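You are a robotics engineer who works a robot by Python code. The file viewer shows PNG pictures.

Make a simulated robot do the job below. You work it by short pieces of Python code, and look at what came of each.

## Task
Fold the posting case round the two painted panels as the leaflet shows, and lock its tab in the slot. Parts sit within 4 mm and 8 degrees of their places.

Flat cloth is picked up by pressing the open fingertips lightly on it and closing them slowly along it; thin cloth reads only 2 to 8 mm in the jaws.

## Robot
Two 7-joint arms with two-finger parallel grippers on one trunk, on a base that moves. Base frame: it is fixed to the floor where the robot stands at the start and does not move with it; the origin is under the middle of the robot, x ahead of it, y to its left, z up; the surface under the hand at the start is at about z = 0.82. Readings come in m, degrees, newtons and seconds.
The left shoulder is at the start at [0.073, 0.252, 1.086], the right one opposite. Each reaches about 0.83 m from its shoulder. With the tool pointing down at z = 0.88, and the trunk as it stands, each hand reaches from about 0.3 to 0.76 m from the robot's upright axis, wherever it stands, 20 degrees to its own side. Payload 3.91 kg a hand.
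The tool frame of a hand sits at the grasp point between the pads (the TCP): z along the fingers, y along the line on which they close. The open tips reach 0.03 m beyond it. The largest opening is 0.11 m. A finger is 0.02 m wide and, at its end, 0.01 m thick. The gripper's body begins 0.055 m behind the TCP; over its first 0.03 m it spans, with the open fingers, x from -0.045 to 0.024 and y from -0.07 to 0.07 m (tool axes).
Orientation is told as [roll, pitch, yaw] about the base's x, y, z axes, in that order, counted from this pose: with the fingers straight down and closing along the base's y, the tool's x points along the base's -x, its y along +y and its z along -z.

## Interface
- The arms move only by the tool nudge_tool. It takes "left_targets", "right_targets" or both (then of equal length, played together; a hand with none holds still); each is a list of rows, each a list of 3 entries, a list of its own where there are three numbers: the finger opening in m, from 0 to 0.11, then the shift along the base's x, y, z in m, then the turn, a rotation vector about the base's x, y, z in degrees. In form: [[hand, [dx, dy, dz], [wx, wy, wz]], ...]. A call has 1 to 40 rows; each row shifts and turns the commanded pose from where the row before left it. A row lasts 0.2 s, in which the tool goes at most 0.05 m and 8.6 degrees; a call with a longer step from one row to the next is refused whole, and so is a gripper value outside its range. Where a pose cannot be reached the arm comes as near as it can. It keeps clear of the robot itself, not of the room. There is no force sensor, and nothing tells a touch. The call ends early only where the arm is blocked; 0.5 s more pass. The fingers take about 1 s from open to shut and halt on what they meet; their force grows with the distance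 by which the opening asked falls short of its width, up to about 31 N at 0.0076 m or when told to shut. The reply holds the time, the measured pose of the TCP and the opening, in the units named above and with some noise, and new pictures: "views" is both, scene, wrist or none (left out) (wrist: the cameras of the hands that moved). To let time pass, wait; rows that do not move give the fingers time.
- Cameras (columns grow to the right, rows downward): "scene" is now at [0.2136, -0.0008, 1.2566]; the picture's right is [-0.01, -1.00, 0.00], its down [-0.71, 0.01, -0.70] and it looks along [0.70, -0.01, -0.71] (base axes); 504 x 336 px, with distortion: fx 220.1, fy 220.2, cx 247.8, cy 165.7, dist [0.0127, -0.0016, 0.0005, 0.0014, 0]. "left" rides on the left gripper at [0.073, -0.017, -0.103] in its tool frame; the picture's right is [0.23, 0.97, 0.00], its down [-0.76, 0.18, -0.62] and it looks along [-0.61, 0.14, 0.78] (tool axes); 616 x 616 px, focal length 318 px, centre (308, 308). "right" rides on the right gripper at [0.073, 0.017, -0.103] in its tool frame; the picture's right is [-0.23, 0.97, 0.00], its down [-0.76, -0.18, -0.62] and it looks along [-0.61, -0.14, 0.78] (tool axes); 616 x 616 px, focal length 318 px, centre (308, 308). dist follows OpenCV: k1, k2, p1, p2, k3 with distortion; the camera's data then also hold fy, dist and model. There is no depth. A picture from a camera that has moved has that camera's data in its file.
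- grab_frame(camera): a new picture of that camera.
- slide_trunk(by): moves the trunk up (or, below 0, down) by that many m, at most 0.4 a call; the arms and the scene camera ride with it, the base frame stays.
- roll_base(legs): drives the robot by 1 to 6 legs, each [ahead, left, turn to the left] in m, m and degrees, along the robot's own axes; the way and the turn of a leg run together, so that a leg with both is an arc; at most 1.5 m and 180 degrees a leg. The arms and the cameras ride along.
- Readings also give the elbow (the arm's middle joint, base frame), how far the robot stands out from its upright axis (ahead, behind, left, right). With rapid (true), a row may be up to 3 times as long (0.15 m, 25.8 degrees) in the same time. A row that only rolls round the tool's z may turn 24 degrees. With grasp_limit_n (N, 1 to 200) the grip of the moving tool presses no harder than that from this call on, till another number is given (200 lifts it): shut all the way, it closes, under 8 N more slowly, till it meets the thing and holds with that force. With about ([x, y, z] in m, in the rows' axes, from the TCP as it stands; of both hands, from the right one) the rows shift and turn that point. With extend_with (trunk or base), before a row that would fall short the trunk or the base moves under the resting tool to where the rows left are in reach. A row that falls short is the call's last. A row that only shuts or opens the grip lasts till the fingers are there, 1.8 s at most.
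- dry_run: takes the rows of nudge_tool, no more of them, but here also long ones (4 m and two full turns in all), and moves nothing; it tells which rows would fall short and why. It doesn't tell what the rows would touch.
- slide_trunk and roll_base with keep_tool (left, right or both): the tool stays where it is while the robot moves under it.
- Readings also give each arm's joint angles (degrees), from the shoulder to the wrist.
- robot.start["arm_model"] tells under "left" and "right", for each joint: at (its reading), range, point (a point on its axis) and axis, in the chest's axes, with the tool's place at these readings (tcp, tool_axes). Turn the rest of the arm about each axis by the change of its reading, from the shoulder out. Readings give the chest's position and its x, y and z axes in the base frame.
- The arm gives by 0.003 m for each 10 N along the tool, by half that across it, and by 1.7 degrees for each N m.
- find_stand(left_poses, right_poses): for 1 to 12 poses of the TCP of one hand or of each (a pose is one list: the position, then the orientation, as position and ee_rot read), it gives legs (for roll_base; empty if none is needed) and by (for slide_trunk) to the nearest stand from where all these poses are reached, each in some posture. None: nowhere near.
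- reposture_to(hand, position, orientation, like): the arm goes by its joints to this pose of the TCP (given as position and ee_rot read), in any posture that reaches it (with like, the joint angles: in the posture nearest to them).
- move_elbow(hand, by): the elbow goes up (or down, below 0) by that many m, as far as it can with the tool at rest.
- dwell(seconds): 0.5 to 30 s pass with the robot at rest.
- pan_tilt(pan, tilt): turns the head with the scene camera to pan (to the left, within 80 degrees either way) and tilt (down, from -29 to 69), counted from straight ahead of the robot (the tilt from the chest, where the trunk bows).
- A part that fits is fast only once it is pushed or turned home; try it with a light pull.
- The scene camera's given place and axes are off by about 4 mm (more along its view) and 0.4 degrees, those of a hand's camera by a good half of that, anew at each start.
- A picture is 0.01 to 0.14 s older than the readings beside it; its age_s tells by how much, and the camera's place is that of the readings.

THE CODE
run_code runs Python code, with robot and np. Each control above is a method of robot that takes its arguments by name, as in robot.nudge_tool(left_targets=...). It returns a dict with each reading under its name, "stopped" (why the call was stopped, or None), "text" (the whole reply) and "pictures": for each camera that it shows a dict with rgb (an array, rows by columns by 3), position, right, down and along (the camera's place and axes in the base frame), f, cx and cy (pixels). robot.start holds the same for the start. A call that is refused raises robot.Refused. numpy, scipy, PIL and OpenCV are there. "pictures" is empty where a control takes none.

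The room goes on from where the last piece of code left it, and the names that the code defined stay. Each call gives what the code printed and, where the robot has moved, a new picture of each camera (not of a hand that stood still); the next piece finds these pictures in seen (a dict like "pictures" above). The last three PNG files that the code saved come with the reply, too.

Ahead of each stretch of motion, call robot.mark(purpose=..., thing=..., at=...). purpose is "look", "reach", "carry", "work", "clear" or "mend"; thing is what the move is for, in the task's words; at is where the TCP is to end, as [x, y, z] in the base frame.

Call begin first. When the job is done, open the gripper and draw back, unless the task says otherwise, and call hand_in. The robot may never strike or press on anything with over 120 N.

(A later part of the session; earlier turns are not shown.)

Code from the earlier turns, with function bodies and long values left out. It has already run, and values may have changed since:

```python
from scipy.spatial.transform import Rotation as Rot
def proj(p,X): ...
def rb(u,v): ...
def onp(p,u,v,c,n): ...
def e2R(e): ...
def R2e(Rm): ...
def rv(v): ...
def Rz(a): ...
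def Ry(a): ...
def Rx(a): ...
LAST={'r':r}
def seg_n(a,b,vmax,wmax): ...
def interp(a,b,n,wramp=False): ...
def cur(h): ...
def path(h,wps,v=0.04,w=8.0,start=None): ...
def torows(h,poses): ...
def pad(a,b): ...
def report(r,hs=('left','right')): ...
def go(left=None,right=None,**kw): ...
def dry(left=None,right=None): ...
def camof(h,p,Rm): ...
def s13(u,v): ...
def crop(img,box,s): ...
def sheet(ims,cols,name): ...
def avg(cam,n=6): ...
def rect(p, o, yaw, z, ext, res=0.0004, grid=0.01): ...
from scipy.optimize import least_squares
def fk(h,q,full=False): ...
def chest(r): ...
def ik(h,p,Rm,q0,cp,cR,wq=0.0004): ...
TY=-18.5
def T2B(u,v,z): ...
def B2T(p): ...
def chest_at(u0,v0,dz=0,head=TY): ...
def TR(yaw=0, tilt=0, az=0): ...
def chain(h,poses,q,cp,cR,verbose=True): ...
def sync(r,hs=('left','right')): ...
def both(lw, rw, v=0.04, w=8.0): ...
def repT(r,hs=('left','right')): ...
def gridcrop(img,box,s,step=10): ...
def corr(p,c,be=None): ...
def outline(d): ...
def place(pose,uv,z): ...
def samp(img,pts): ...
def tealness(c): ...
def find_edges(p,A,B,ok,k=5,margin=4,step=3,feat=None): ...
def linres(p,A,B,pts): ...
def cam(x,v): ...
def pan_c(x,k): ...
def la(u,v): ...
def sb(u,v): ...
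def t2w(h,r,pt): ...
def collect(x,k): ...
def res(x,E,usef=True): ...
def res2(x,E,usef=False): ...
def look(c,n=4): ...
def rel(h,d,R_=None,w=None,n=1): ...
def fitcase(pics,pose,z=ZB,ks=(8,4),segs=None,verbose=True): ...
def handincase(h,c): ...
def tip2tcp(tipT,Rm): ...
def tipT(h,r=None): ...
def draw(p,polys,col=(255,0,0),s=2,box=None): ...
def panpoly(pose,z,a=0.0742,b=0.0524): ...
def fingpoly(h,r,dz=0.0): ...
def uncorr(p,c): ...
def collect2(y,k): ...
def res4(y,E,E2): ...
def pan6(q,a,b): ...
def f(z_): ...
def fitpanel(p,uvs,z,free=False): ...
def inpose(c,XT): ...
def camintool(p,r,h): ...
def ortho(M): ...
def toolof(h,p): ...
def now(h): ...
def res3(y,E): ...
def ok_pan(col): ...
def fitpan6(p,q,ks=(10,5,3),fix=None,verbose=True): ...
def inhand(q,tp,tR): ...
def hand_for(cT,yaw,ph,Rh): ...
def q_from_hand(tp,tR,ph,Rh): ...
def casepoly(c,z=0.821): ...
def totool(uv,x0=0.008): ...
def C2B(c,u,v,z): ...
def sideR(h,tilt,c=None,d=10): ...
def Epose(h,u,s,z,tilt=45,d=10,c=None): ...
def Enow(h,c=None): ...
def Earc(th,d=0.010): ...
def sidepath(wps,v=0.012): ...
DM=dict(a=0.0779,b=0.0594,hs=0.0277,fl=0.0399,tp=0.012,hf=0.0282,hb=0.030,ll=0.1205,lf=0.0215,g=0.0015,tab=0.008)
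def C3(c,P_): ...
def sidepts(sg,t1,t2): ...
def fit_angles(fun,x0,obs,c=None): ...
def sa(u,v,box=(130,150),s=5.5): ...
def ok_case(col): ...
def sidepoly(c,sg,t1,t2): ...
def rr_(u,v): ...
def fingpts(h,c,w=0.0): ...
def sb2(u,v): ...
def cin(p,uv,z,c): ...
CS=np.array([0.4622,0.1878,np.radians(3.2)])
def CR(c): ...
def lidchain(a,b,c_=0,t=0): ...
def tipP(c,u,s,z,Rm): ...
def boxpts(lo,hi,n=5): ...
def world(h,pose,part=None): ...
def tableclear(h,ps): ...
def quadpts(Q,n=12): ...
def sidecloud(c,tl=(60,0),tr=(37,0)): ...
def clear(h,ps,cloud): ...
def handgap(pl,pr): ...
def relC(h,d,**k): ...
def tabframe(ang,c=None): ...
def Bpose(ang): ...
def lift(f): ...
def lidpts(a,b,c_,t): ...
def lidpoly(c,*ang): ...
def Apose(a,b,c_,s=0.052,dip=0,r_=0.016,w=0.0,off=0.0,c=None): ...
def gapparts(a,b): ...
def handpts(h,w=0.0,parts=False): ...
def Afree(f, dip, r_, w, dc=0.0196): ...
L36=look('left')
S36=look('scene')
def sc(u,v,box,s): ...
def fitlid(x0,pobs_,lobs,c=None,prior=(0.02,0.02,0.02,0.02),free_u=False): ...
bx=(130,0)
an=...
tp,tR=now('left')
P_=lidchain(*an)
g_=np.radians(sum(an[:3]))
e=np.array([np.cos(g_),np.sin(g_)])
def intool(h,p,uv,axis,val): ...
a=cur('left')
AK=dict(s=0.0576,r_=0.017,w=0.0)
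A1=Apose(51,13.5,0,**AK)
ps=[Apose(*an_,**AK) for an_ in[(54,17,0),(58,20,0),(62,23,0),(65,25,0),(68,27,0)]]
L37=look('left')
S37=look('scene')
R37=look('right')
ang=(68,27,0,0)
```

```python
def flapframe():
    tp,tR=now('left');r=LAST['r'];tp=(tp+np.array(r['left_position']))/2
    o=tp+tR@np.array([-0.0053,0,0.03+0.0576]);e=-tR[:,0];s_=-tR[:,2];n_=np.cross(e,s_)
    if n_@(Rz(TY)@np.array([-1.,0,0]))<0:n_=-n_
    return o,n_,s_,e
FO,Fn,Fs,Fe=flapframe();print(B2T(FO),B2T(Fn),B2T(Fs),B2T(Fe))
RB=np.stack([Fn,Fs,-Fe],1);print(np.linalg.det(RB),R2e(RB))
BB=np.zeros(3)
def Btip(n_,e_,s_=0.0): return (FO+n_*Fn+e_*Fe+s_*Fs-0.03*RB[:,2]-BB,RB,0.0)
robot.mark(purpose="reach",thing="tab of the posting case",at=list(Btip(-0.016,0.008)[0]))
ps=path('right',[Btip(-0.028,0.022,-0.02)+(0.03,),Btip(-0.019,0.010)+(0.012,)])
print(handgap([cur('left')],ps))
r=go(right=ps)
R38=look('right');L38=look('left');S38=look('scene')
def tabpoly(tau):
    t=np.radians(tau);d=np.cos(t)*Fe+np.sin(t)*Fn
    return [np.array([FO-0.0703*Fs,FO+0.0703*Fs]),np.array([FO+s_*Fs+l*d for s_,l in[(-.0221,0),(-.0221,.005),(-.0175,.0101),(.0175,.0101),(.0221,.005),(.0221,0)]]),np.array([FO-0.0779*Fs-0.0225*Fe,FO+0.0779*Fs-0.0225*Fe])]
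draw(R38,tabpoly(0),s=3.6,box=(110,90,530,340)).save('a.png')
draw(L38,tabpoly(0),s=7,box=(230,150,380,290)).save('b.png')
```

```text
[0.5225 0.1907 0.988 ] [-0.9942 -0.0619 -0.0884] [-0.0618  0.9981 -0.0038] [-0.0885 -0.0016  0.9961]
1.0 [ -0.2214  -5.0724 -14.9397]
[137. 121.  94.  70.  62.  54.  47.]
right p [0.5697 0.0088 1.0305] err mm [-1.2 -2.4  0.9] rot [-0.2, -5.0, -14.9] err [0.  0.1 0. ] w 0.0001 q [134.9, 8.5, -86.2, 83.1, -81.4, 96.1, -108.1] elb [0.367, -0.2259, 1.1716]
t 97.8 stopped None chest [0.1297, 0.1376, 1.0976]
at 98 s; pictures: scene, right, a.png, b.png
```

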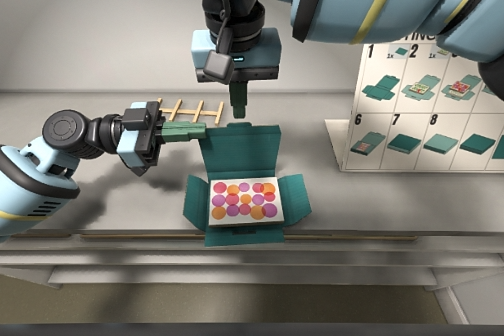

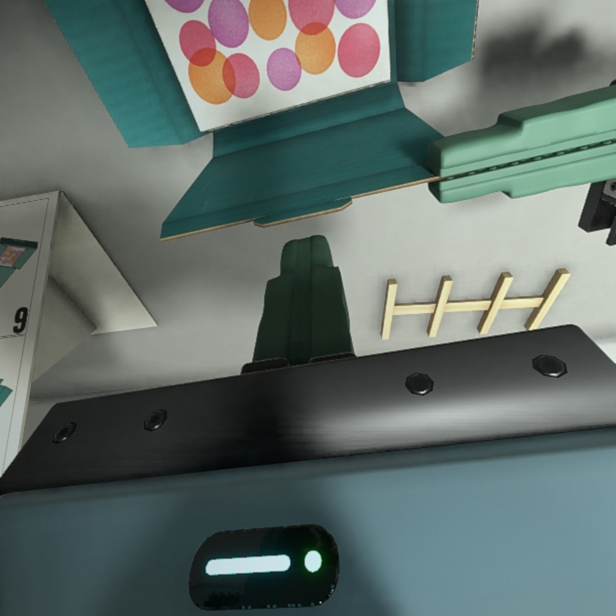

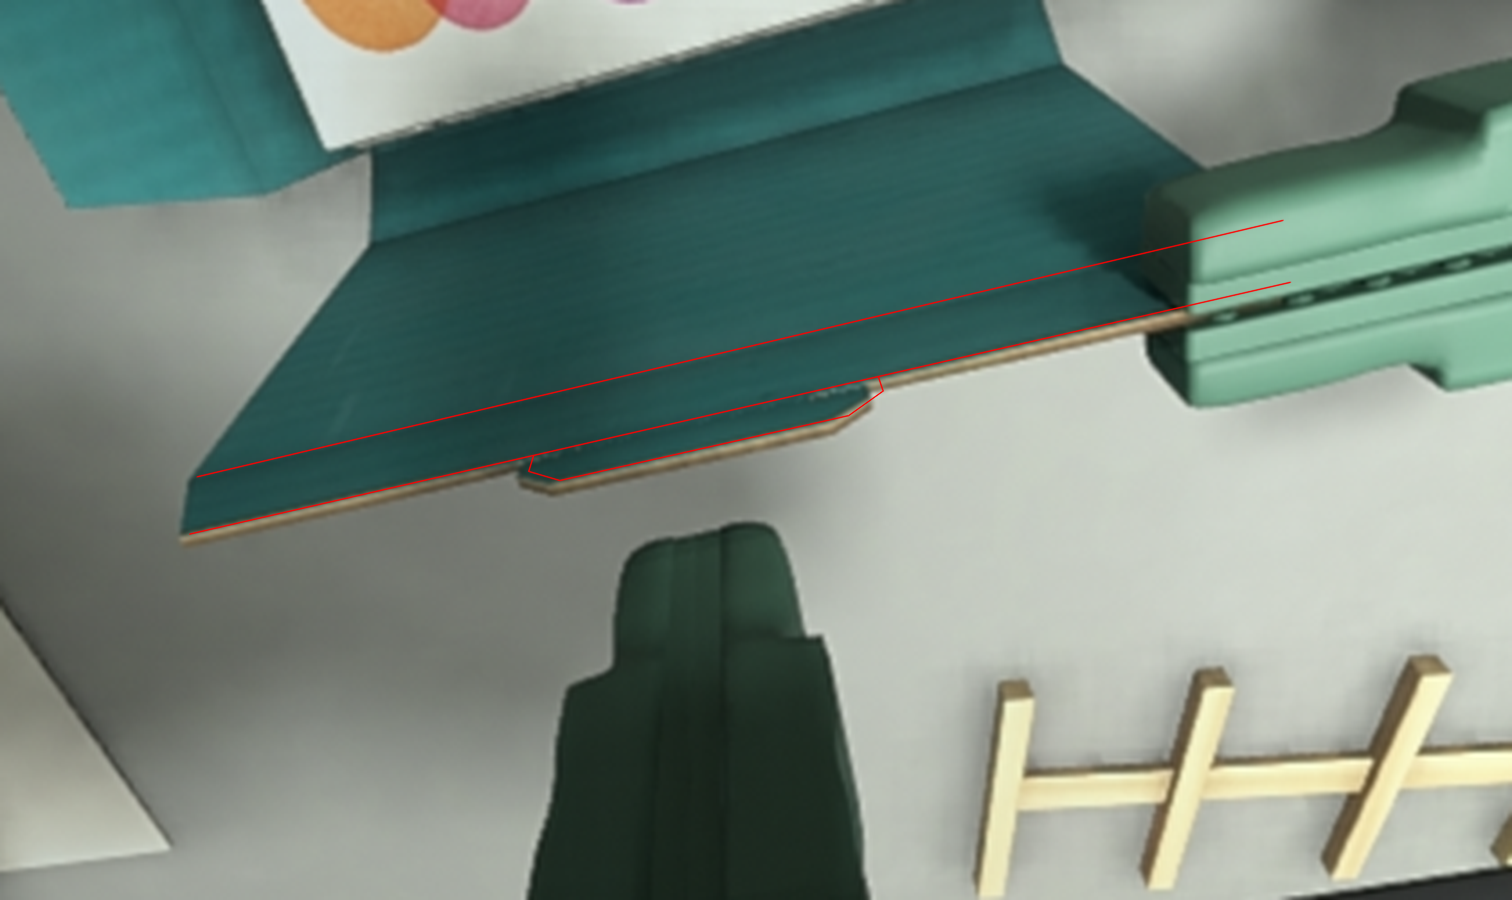

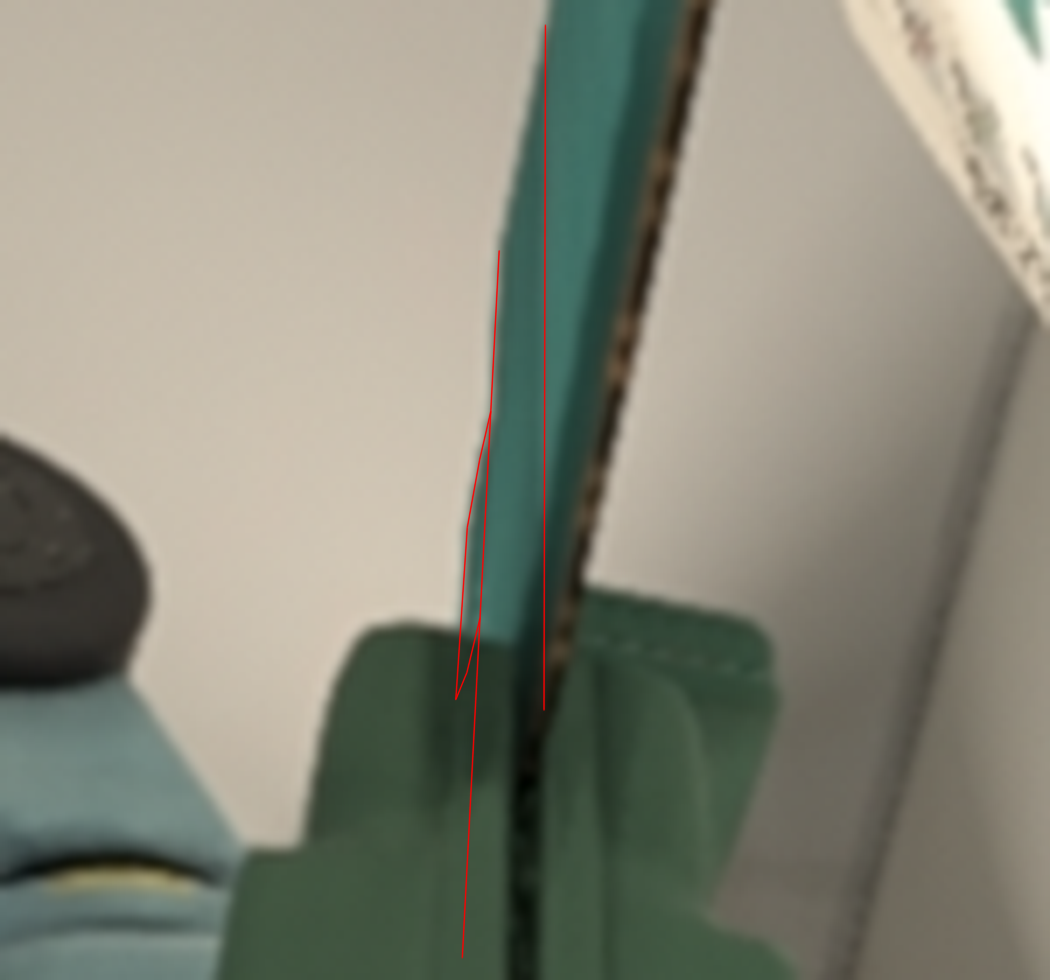

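```python
import inspect
from PIL import Image
P={c:look(c) for c in ['scene','left','right']}
for c in P:
    im=P[c]['rgb']
    Image.fromarray(np.clip(im,0,255).astype(np.uint8)).resize((im.shape[1]*(3 if c=='scene' else 2),im.shape[0]*(3 if c=='scene' else 2)),Image.BICUBIC).save(f'{c}.png')
print(now('left'),now('right'))
```

```text
(array([0.5797, 0.0996, 0.9812]), array([[ 0.0815,  0.9623, -0.2595],
       [-0.0254, -0.2583, -0.9657],
       [-0.9963,  0.0853,  0.0034]])) (array([0.5721, 0.008 , 1.0287]), array([[-0.9626,  0.2579,  0.0834],
       [ 0.2566,  0.9662, -0.0258],
       [-0.0873, -0.0035, -0.9962]]))
at 98 s; pictures: scene.png, left.png, right.png
```

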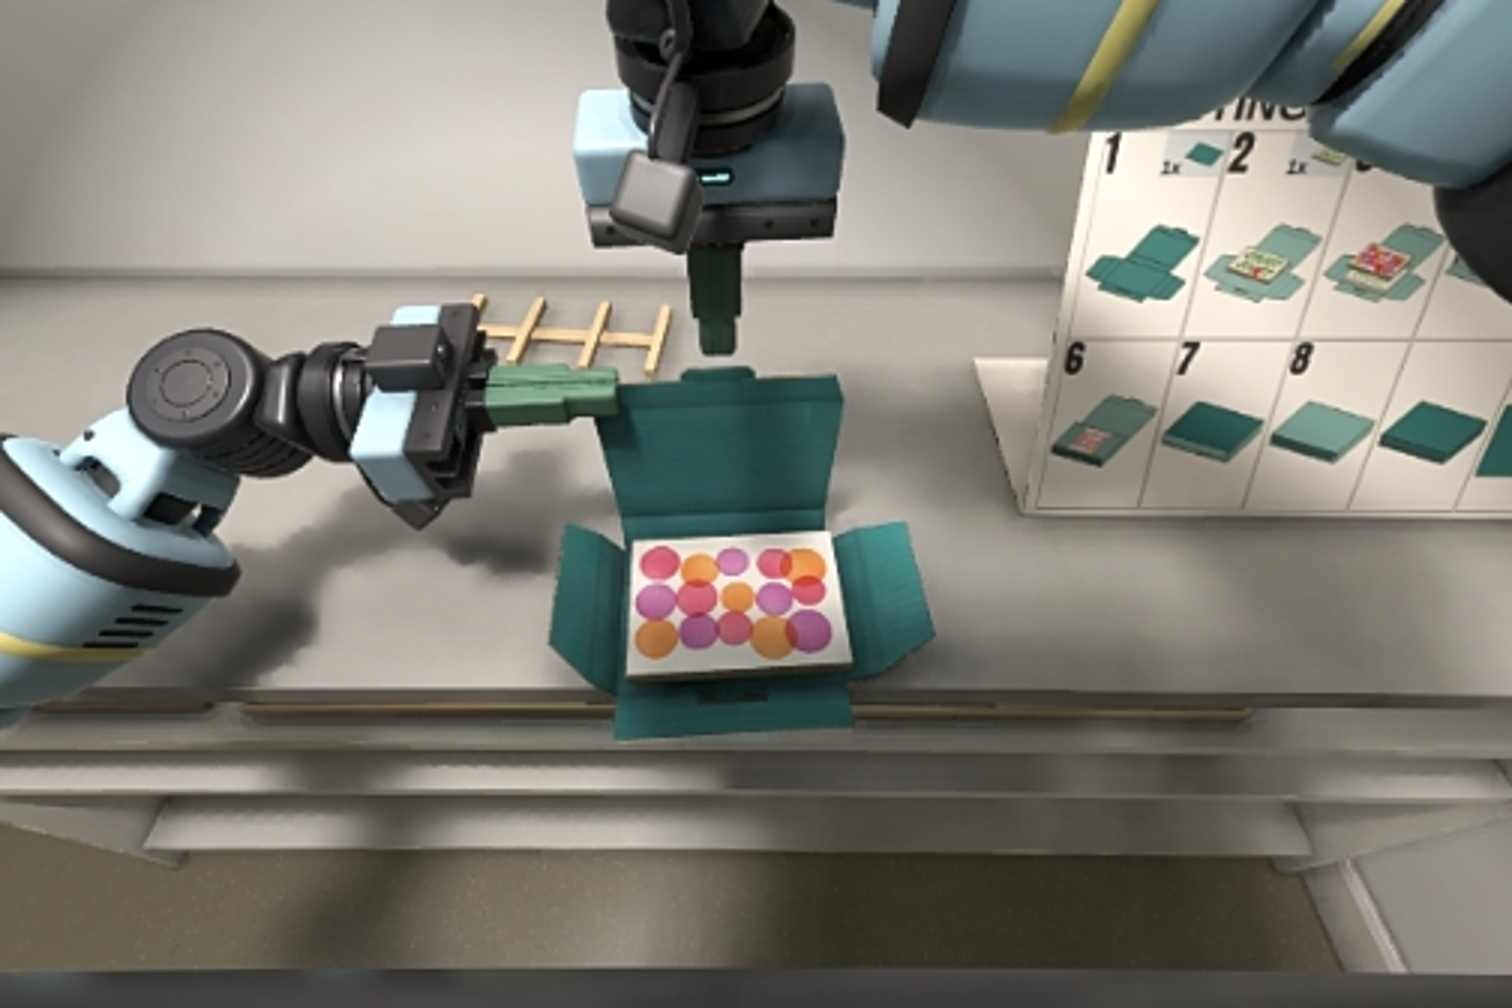

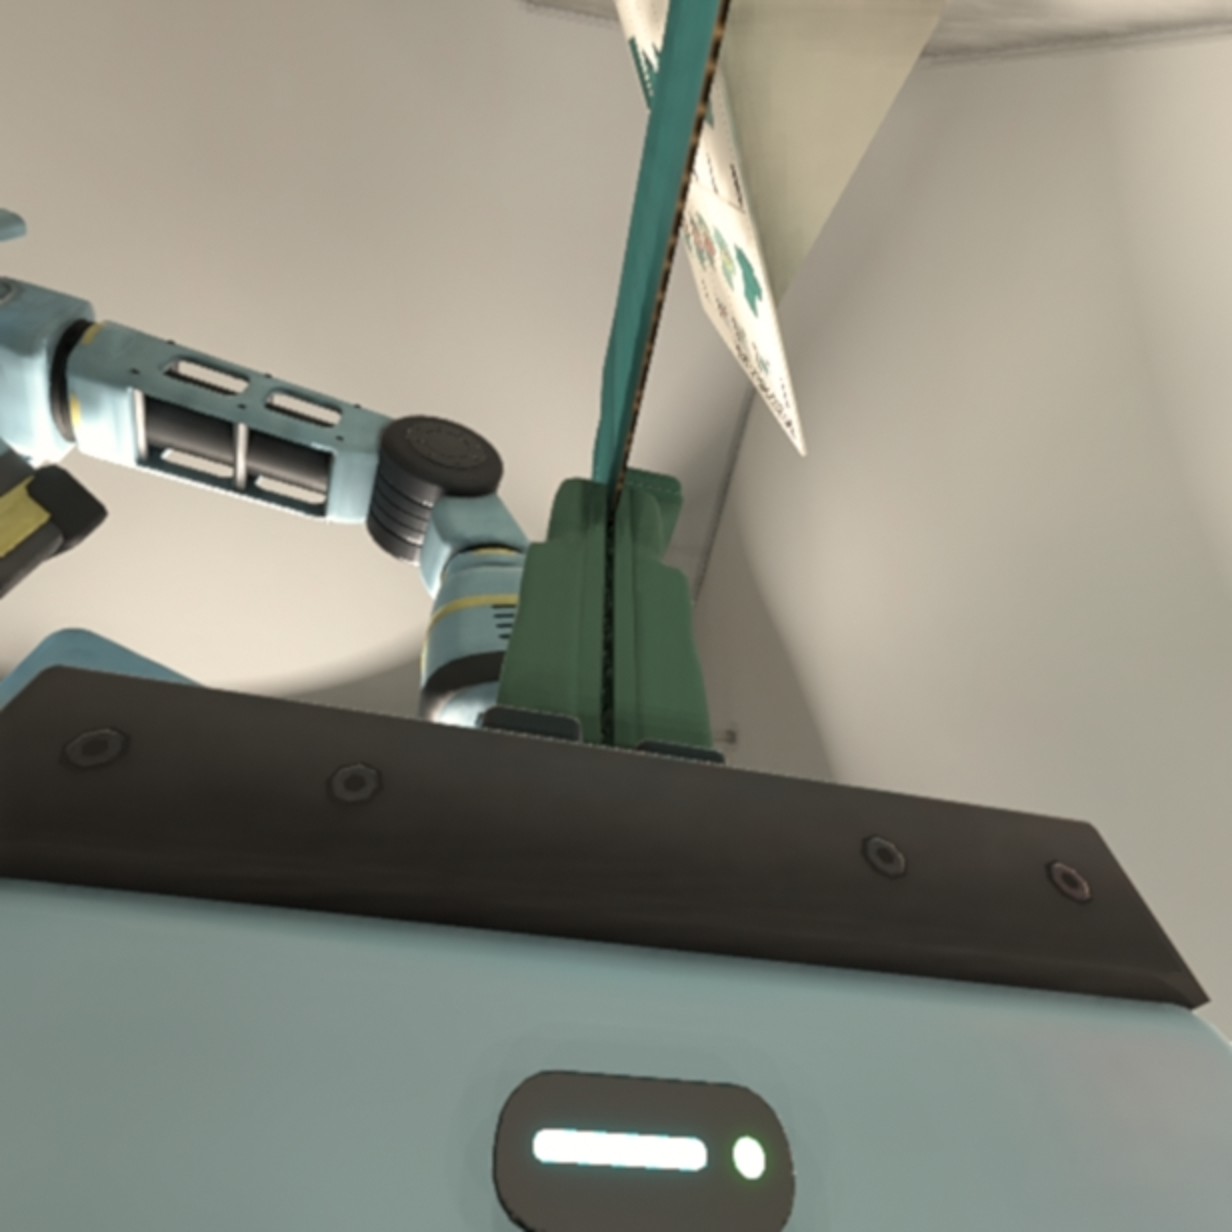

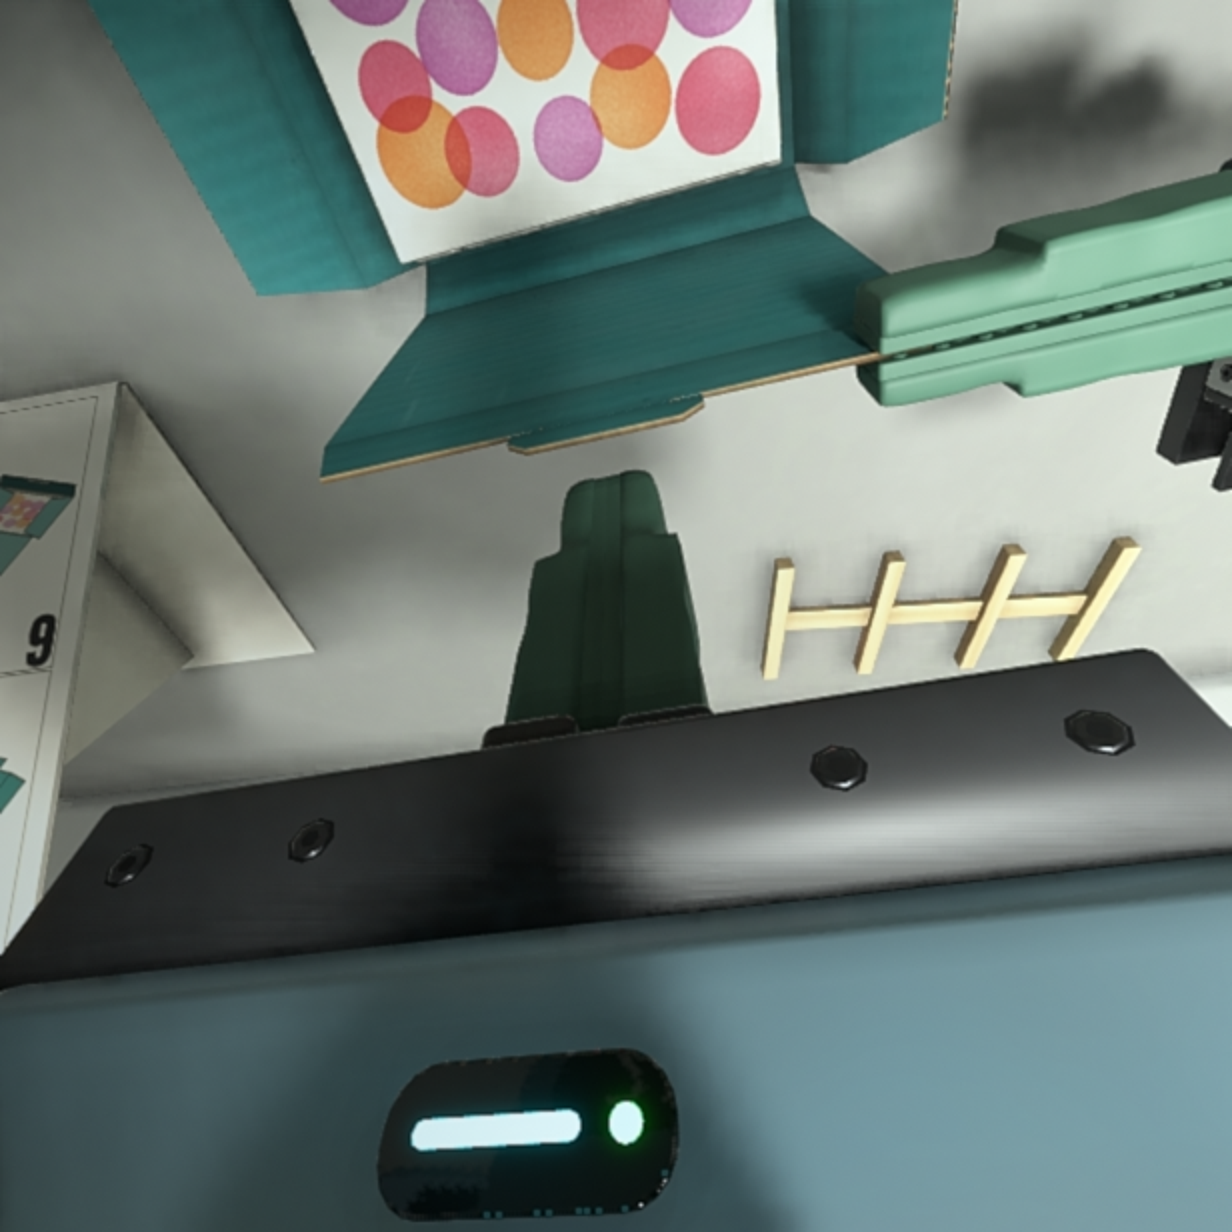

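```python
pr=look('right',8)
a=gridcrop(pr['rgb'],(150,160,460,270),5,10); a.save('a.png')
b=draw(pr,tabpoly(0),s=5,box=(150,160,460,270)); b.save('b.png')
N=[now('right')[0] for i in range(15)];print(np.mean(N,0),np.std(N,0),cur('right')[0])
N=[now('left')[0] for i in range(15)];print(np.mean(N,0),np.std(N,0),cur('left')[0])
```

```text
[0.5721 0.008  1.0287] [0. 0. 0.] [0.5709 0.0112 1.0296]
[0.5797 0.0996 0.9812] [0. 0. 0.] [0.5779 0.1004 0.9821]
at 98 s; pictures: a.png, b.png
```

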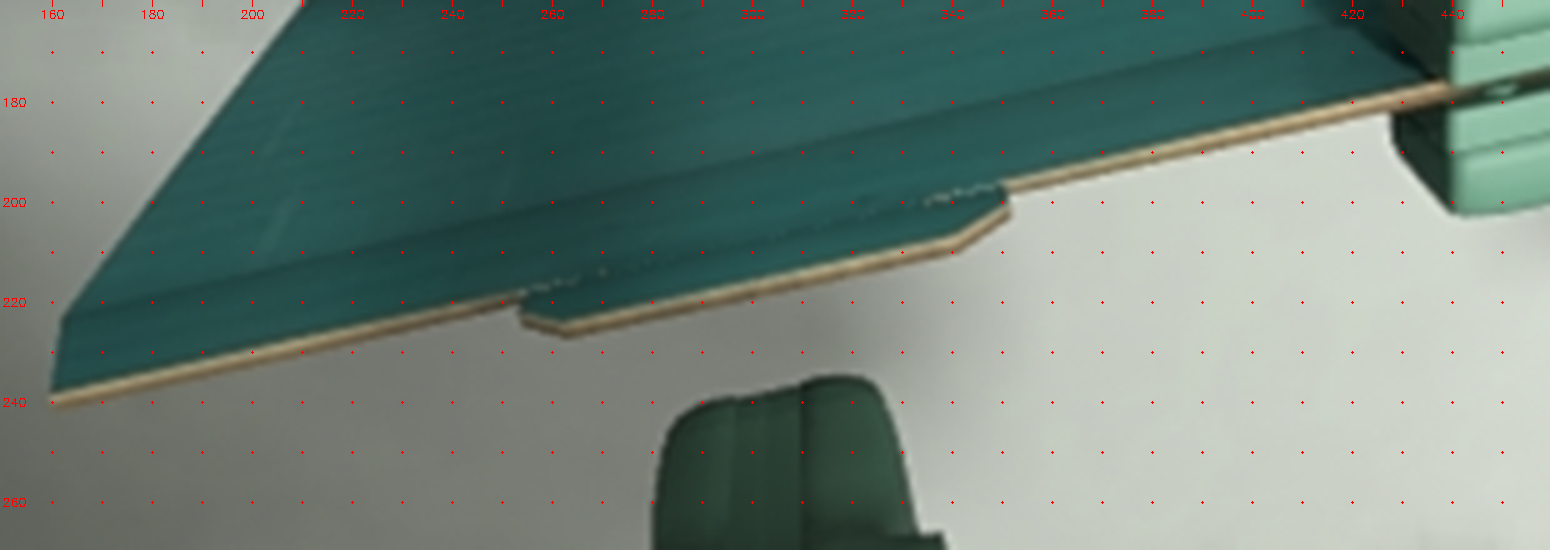

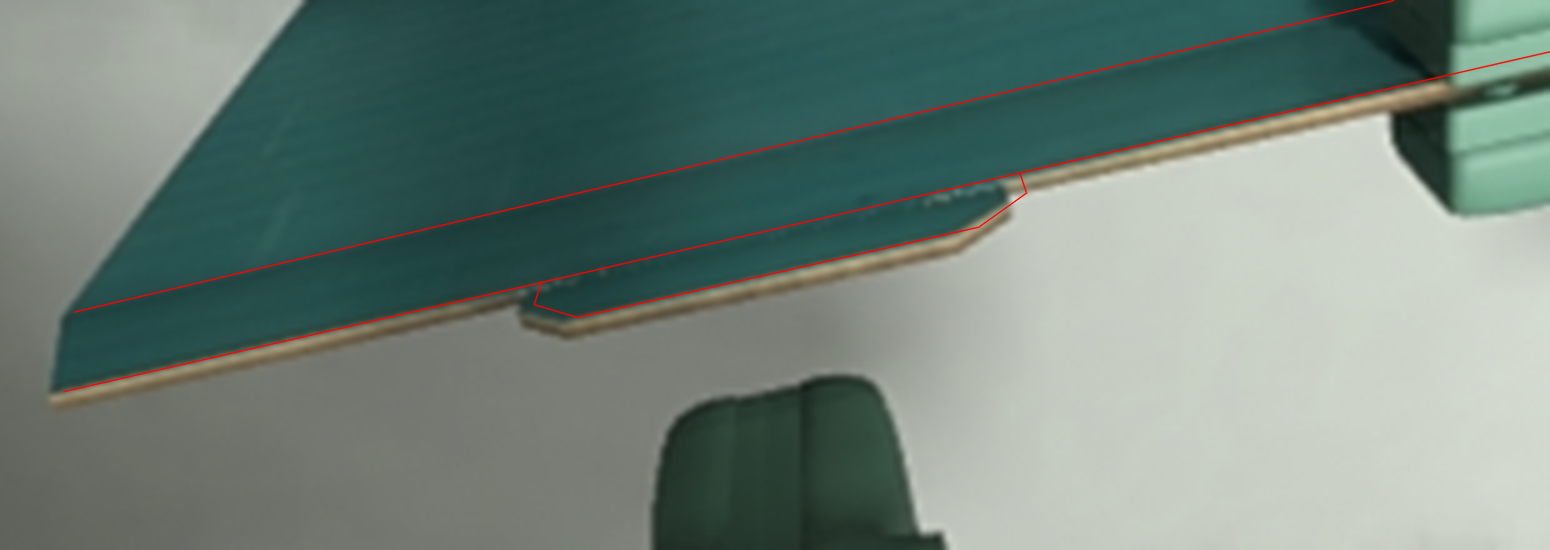

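```python
def fitflap(p,obs,lobs=(),tau0=0,tauprior=10.):
    def pts(x,L):
        Rm=Rot.from_rotvec(np.radians(x[3])*Fe+np.radians(x[4])*Fs+np.radians(x[5])*Fn).as_matrix()
        t=np.radians(x[6]);o=[]
        for s_,l,istab in L:
            d=(np.cos(t)*Fe+np.sin(t)*Fn) if istab else Fe
            o.append(FO+(x[0]*Fn+x[1]*Fs+x[2]*Fe)/1000+Rm@(s_*Fs+l*d))
        return np.array(o)
    def f(x):
        o=[(proj(p,pts(x,[q for q,uv in obs]))-np.array([uv for q,uv in obs])).ravel(),x[3:6]*[0.3,0.5,0.5],[(x[6]-tau0)*tauprior],x[:3]*0.1]
        for q1,q2,uv in lobs:
            m=proj(p,pts(x,[q1,q2]));t=m[1]-m[0];t/=np.linalg.norm(t);o.append([(np.array(uv)-m[1])@np.array([-t[1],t[0]])])
        return np.concatenate(o)
    s=least_squares(f,np.r_[np.zeros(6),tau0]);print('n,s,e,yaw,pitch,roll,tau',s.x.round(1),s.fun.round(1))
    tp,tR=now('right');tip=tp+0.03*tR[:,2];d=tip-pts(s.x,[(0,0,0)])[0]
    print('tip centre rel. root n,s,e',np.round([d@Fn*1000,d@Fs*1000,d@Fe*1000],1));return s.x
x=fitflap(pr,[((-.0703,0,0),(160,239.7)),((-.0779,-.0225,0),(162.3,223.5)),((-.0175,.0101,1),(263,225.5)),((.0175,.0101,1),(341,208)),((-.0221,.005,1),(254,223.3)),((.0221,.005,1),(351.5,201.3))],[((.03,0,0),(.06,0,0),(439,177.3))])
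tp,tR=now('right')
fb=np.array([tp+tR@np.array(q) for q in [(0.01,-0.011,0.004),(0.01,-0.011,0.03),(0.01,0.011,0.03),(0.01,0.011,0.004)]])
draw(pr,[fb],s=5,box=(240,200,380,300)).save('a.png')
```

```text
n,s,e,yaw,pitch,roll,tau [-1.3 -1.7 -1.  -0.3  0.2  0.3 -0. ] [ 0.3  0.  -0.1  0.1 -0.5  0.1  0.7  0.1 -0.1 -0.4 -0.4  0.  -0.1  0.1  0.2 -0.  -0.1 -0.2 -0.1 -0. ]
tip centre rel. root n,s,e [-19.6  -1.1   9.9]
at 98 s; pictures: a.png
```

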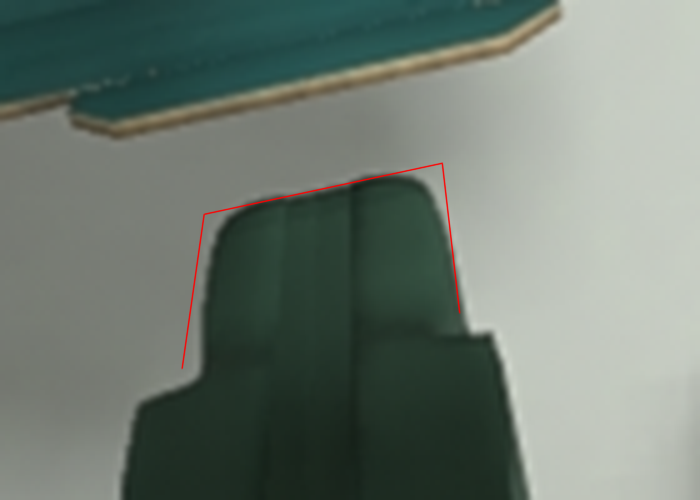

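```python
BB=-0.0006*Fn
pts=[(-13,8.0),(-10.5,7.6),(-7.5,7.2),(-4.7,5.5),(-3,3.8),(3,3.5),(10,3.5),(16.5,3.3),(17,0.75),(16.8,-1.7)]
ps=[Btip(n_/1000,e_/1000) for n_,e_ in pts]
robot.mark(purpose='work',thing='tab',at=ps[-1][0].tolist())
r=go(right=ps)
pr=look('right',6);pl=look('left',4);psn=look('scene',4)
gridcrop(pr['rgb'],(150,200,470,360),5,10).save('a.png')
gridcrop(pl['rgb'],(230,150,400,320),5,10).save('b.png')
gridcrop(psn['rgb'],(180,90,300,170),8,10).save('c.png')
```

```text
right p [0.536  0.0186 1.0161] err mm [-0.8 -1.7  1.4] rot [-0.1, -5.1, -14.9] err [ 0.1 -0.1  0.1] w 0.0001 q [134.1, 10.9, -86.1, 92.8, -81.4, 94.9, -100.9] elb [0.3622, -0.2376, 1.1674]
t 100.0 stopped None chest [0.1298, 0.1376, 1.0976]
at 100 s; pictures: scene, right, a.png, b.png, c.png
```

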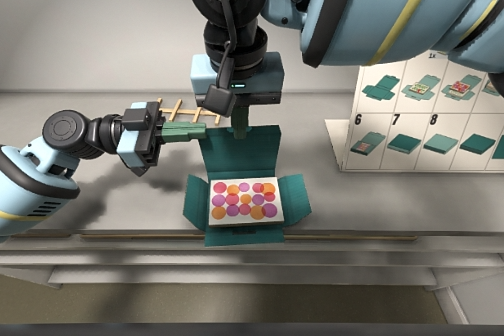

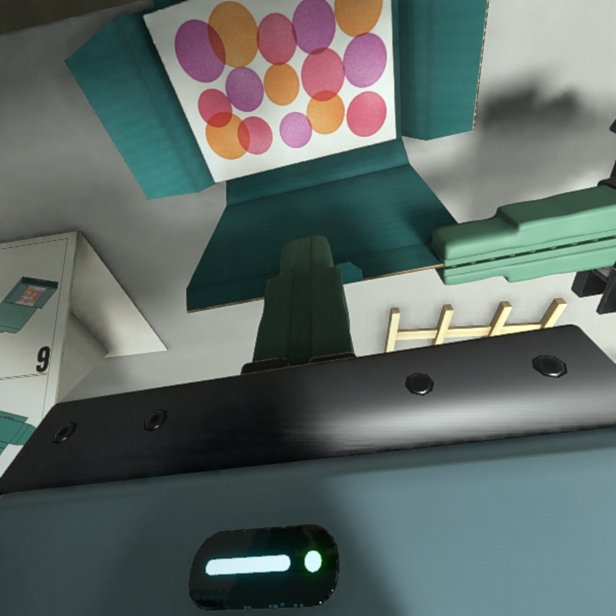

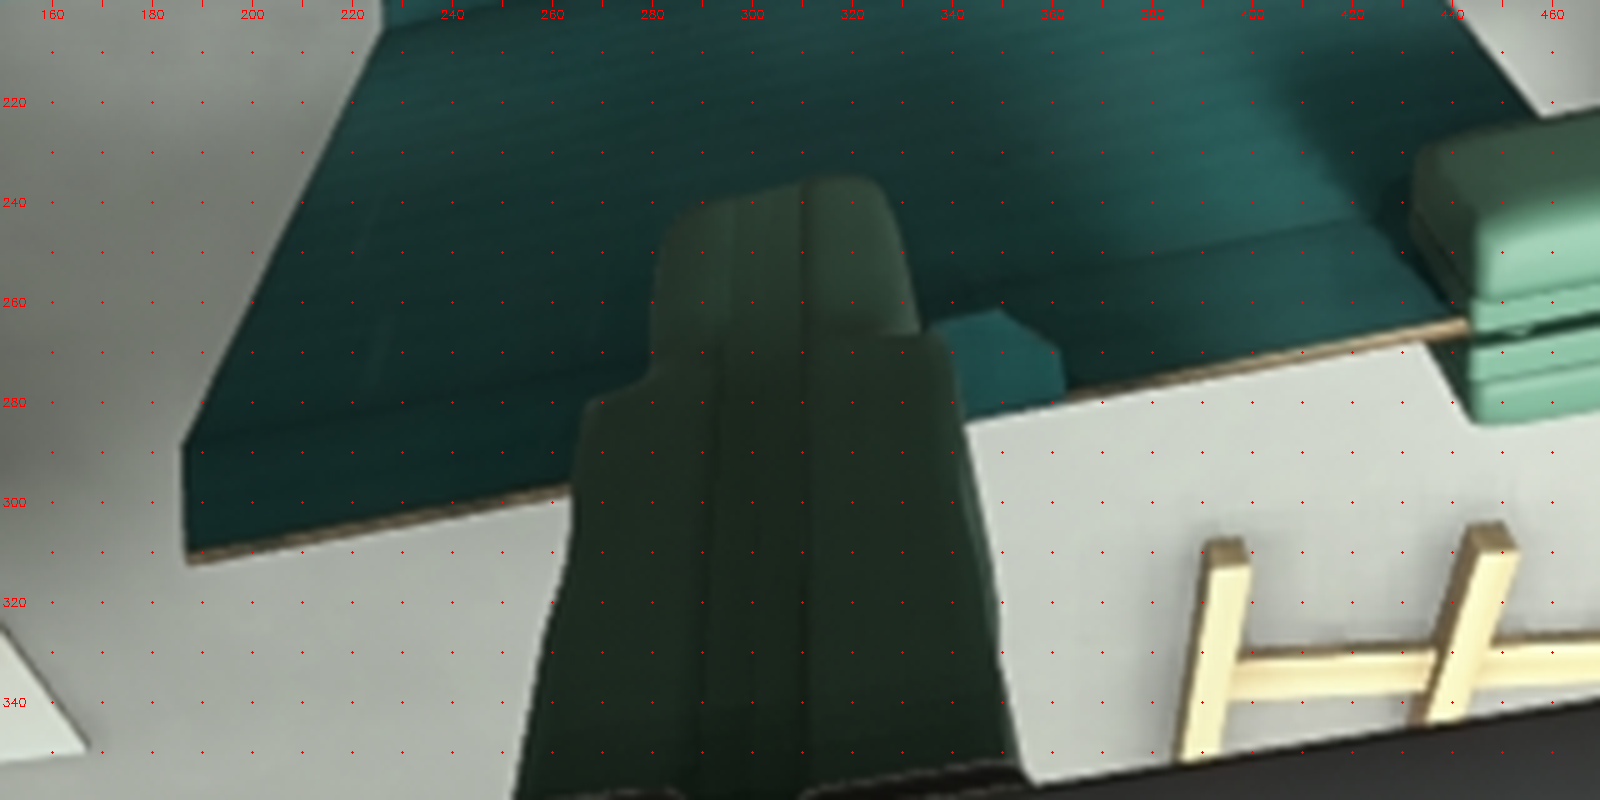

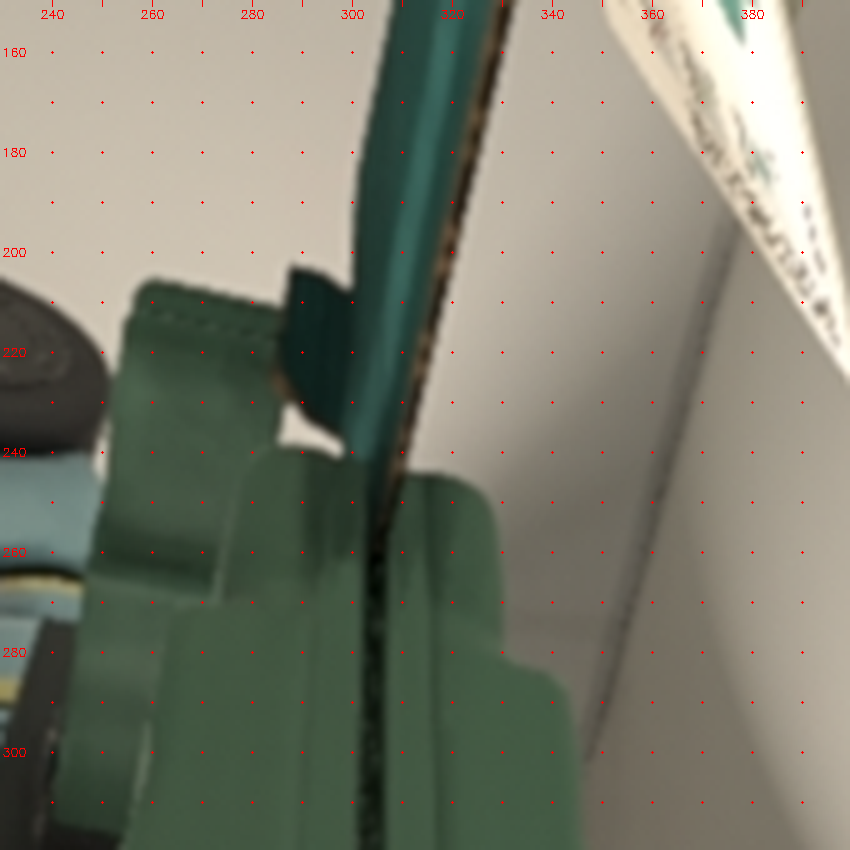

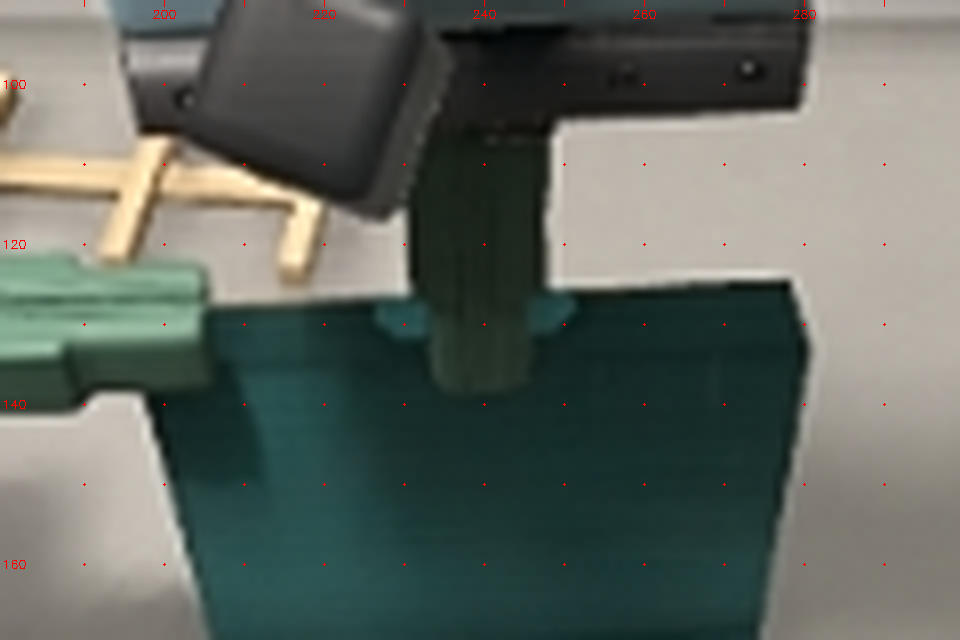

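```python
x=fitflap(pr,[((-.0703,0,0),(187,311.3)),((-.0779,-.0225,0),(186,289.5)),((.0175,.0101,1),(349,261.5)),((.0221,.005,1),(361.5,270))],[((.03,0,0),(.06,0,0),(443,264.5)),((.03,0,0),(.06,0,0),(365,279))],tau0=110,tauprior=0.01)
def tabL(p,obs,e0=-0.0053,s0=0.0876+0.0005):
    tp,tR=now('left')
    def pt(x,s_,l): 
        t=np.radians(x[0]);return tp+tR@np.array([e0+x[1]/1000-l*np.cos(t),-l*np.sin(t),s0-s_])
    f=lambda x:np.r_[np.concatenate([proj(p,pt(x,*q))[0]-uv for q,uv in obs]),x[1]*0.5]
    s=least_squares(f,[100,0]);print(s.x.round(1),s.fun.round(1))
tabL(pl,[((-.0175,.0101),(288,203.5)),((.0175,.0101),(285,224))])
tp,tR=now('left')
ims=[]
for tau in(100,115,130):
    t=np.radians(tau);poly=np.array([tp+tR@np.array([-0.0053-l*np.cos(t),-l*np.sin(t),0.0881-s_]) for s_,l in[(-.0221,0),(-.0221,.005),(-.0175,.0101),(.0175,.0101),(.0221,.005),(.0221,0)]])
    ims.append(draw(pl,[poly],s=8,box=(270,185,330,255)))
sheet(ims,3,'a.png')
```

```text
n,s,e,yaw,pitch,roll,tau [ -0.1  -2.1  -0.8  -0.5   0.    0.  103.2] [-0.2  0.2  0.2 -0.1  0.7  0.1 -0.6 -0.2 -0.2  0.   0.  -0.1 -0.  -0.2 -0.1 -0.1  0.1]
tip centre rel. root n,s,e [17.  -0.6 -1.9]
[115.3  -1.9] [-0.3 -1.2 -0.2  0.7 -0.9]
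at 100 s; pictures: a.png
```

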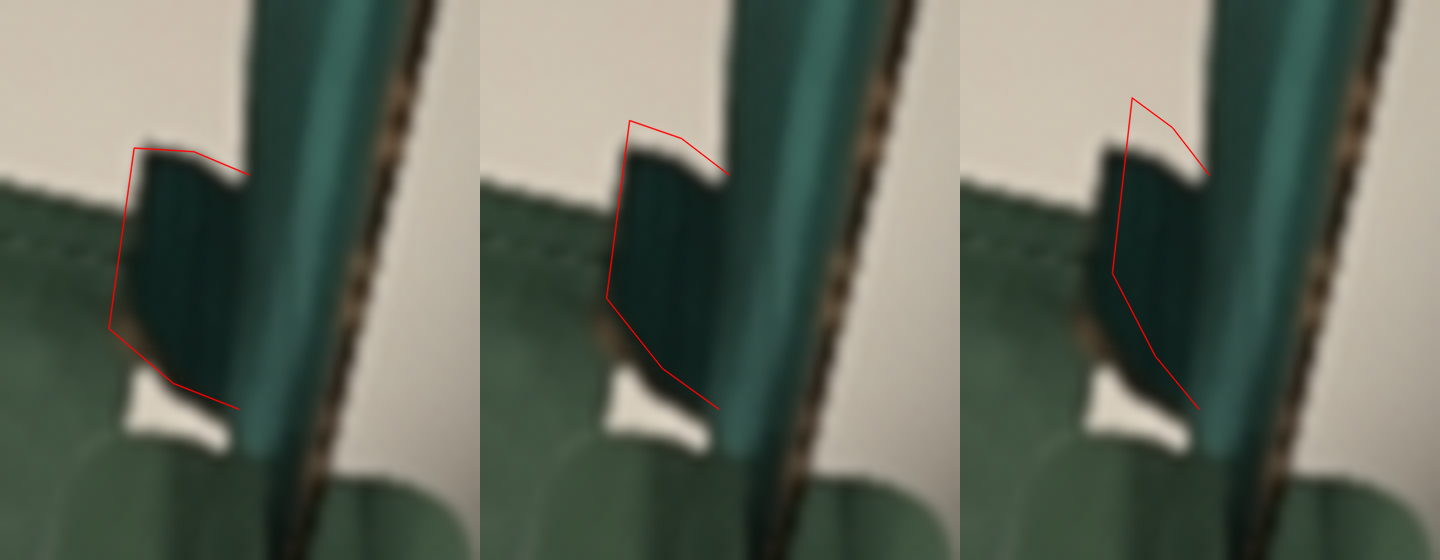

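```python
ps=[Btip(n_/1000,e_/1000) for n_,e_ in [(16.3,-3.5),(15.5,-5.0)]]
r=go(right=ps)
pr=look('right',6);pl=look('left',4)
gridcrop(pr['rgb'],(150,200,470,360),5,10).save('a.png')
def tabLpoly(tau,e0=-0.0062,s0=0.0886):
    tp,tR=now('left');t=np.radians(tau)
    return np.array([tp+tR@np.array([e0-l*np.cos(t),-l*np.sin(t),s0-s_]) for s_,l in[(-.0221,0),(-.0221,.005),(-.0175,.0101),(.0175,.0101),(.0221,.005),(.0221,0)]])
sheet([draw(pl,[tabLpoly(t)],s=8,box=(270,185,330,255)) for t in(120,135,150)],3,'b.png')
```

```text
right p [0.5369 0.018  1.0125] err mm [-1.5 -1.9  1. ] rot [-0.2, -5.0, -14.9] err [0.  0.1 0. ] w 0.0001 q [133.7, 10.8, -86.3, 92.5, -81.7, 94.7, -101.2] elb [0.3633, -0.2416, 1.1657]
t 100.8 stopped None chest [0.1298, 0.1376, 1.0976]
at 101 s; pictures: scene, right, a.png, b.png
```

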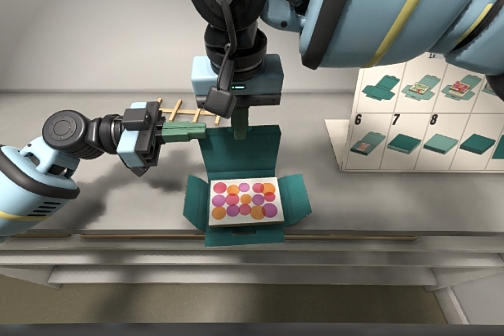

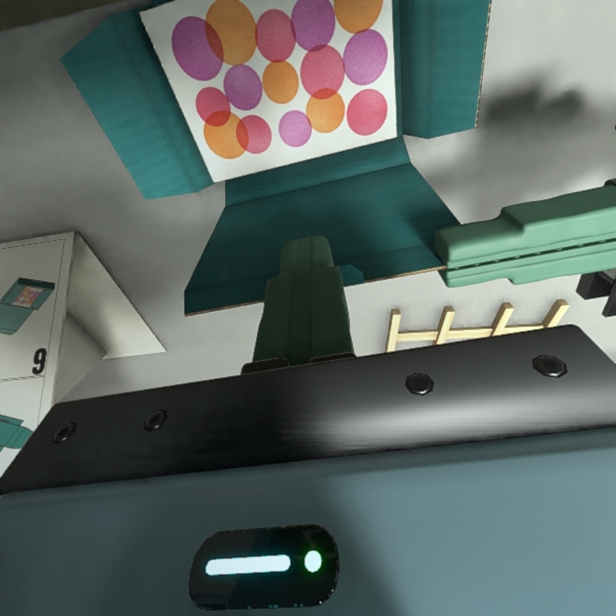

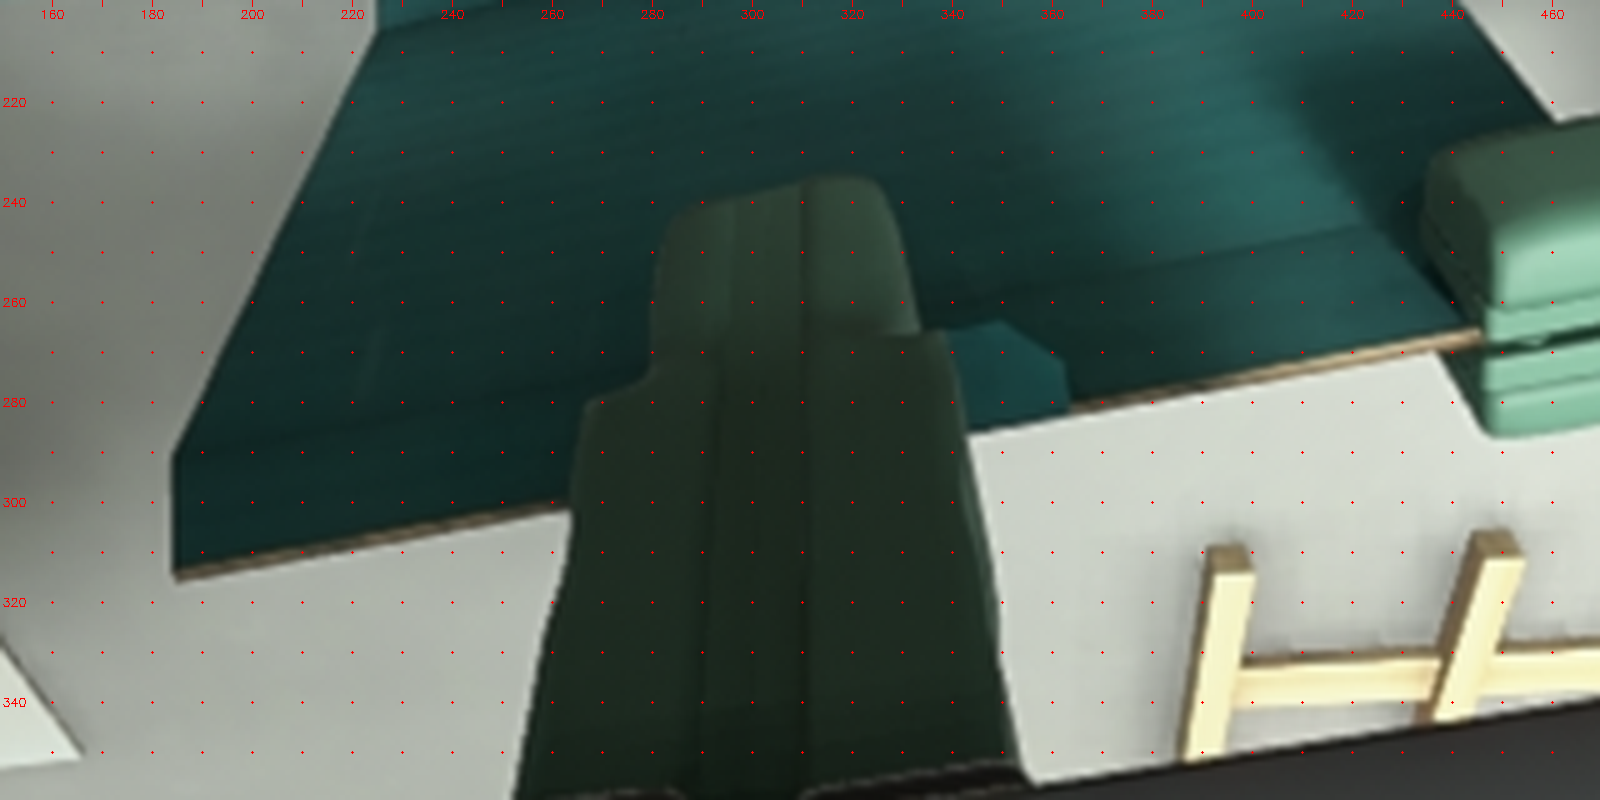

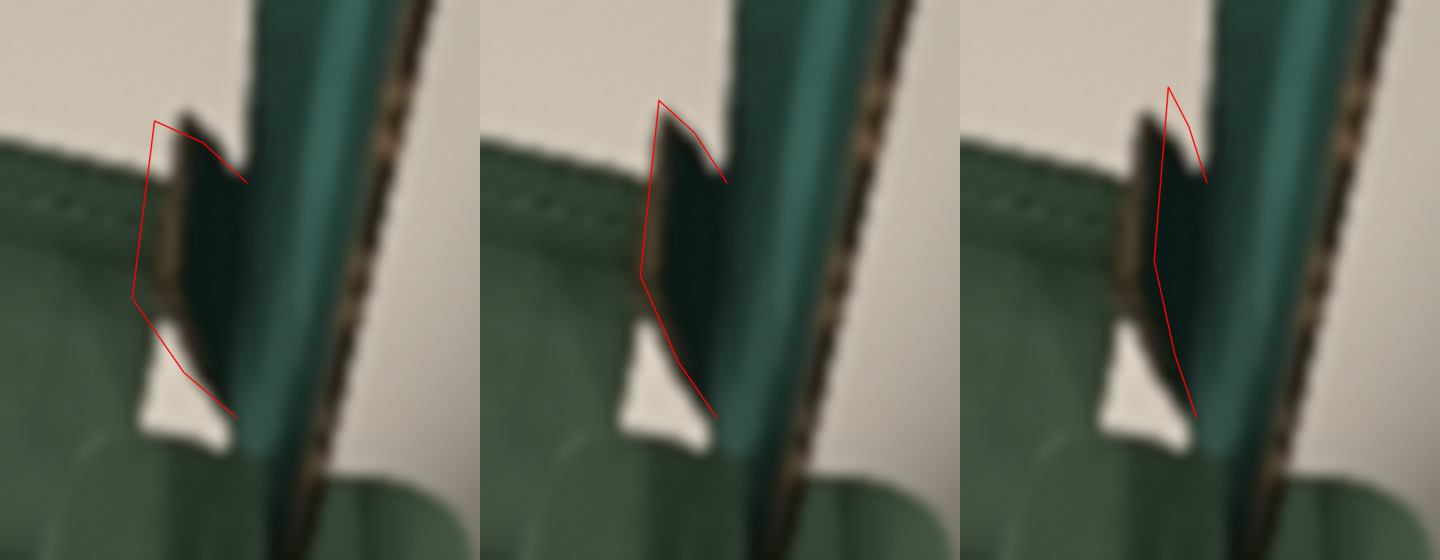

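```python
ps=[Btip(n_/1000,e_/1000) for n_,e_ in [(18,-2.5),(22,2),(26,6)]]
robot.mark(purpose='clear',thing='tab',at=ps[-1][0].tolist())
r=go(right=ps)
pr=look('right',6);pl=look('left',4)
gridcrop(pr['rgb'],(150,220,470,380),5,10).save('a.png')
sheet([draw(pl,[tabLpoly(t)],s=8,box=(270,185,330,265)) for t in(60,75,90)],3,'b.png')
```

```text
right p [0.5251 0.0205 1.0224] err mm [-2.2 -2.3  0.9] rot [-0.1, -5.0, -14.9] err [0.1 0.  0.1] w 0.0001 q [134.7, 11.2, -85.3, 94.5, -80.6, 95.5, -99.4] elb [0.3602, -0.2397, 1.1687]
t 101.9 stopped None chest [0.1298, 0.1376, 1.0976]
at 102 s; pictures: scene, right, a.png, b.png
```

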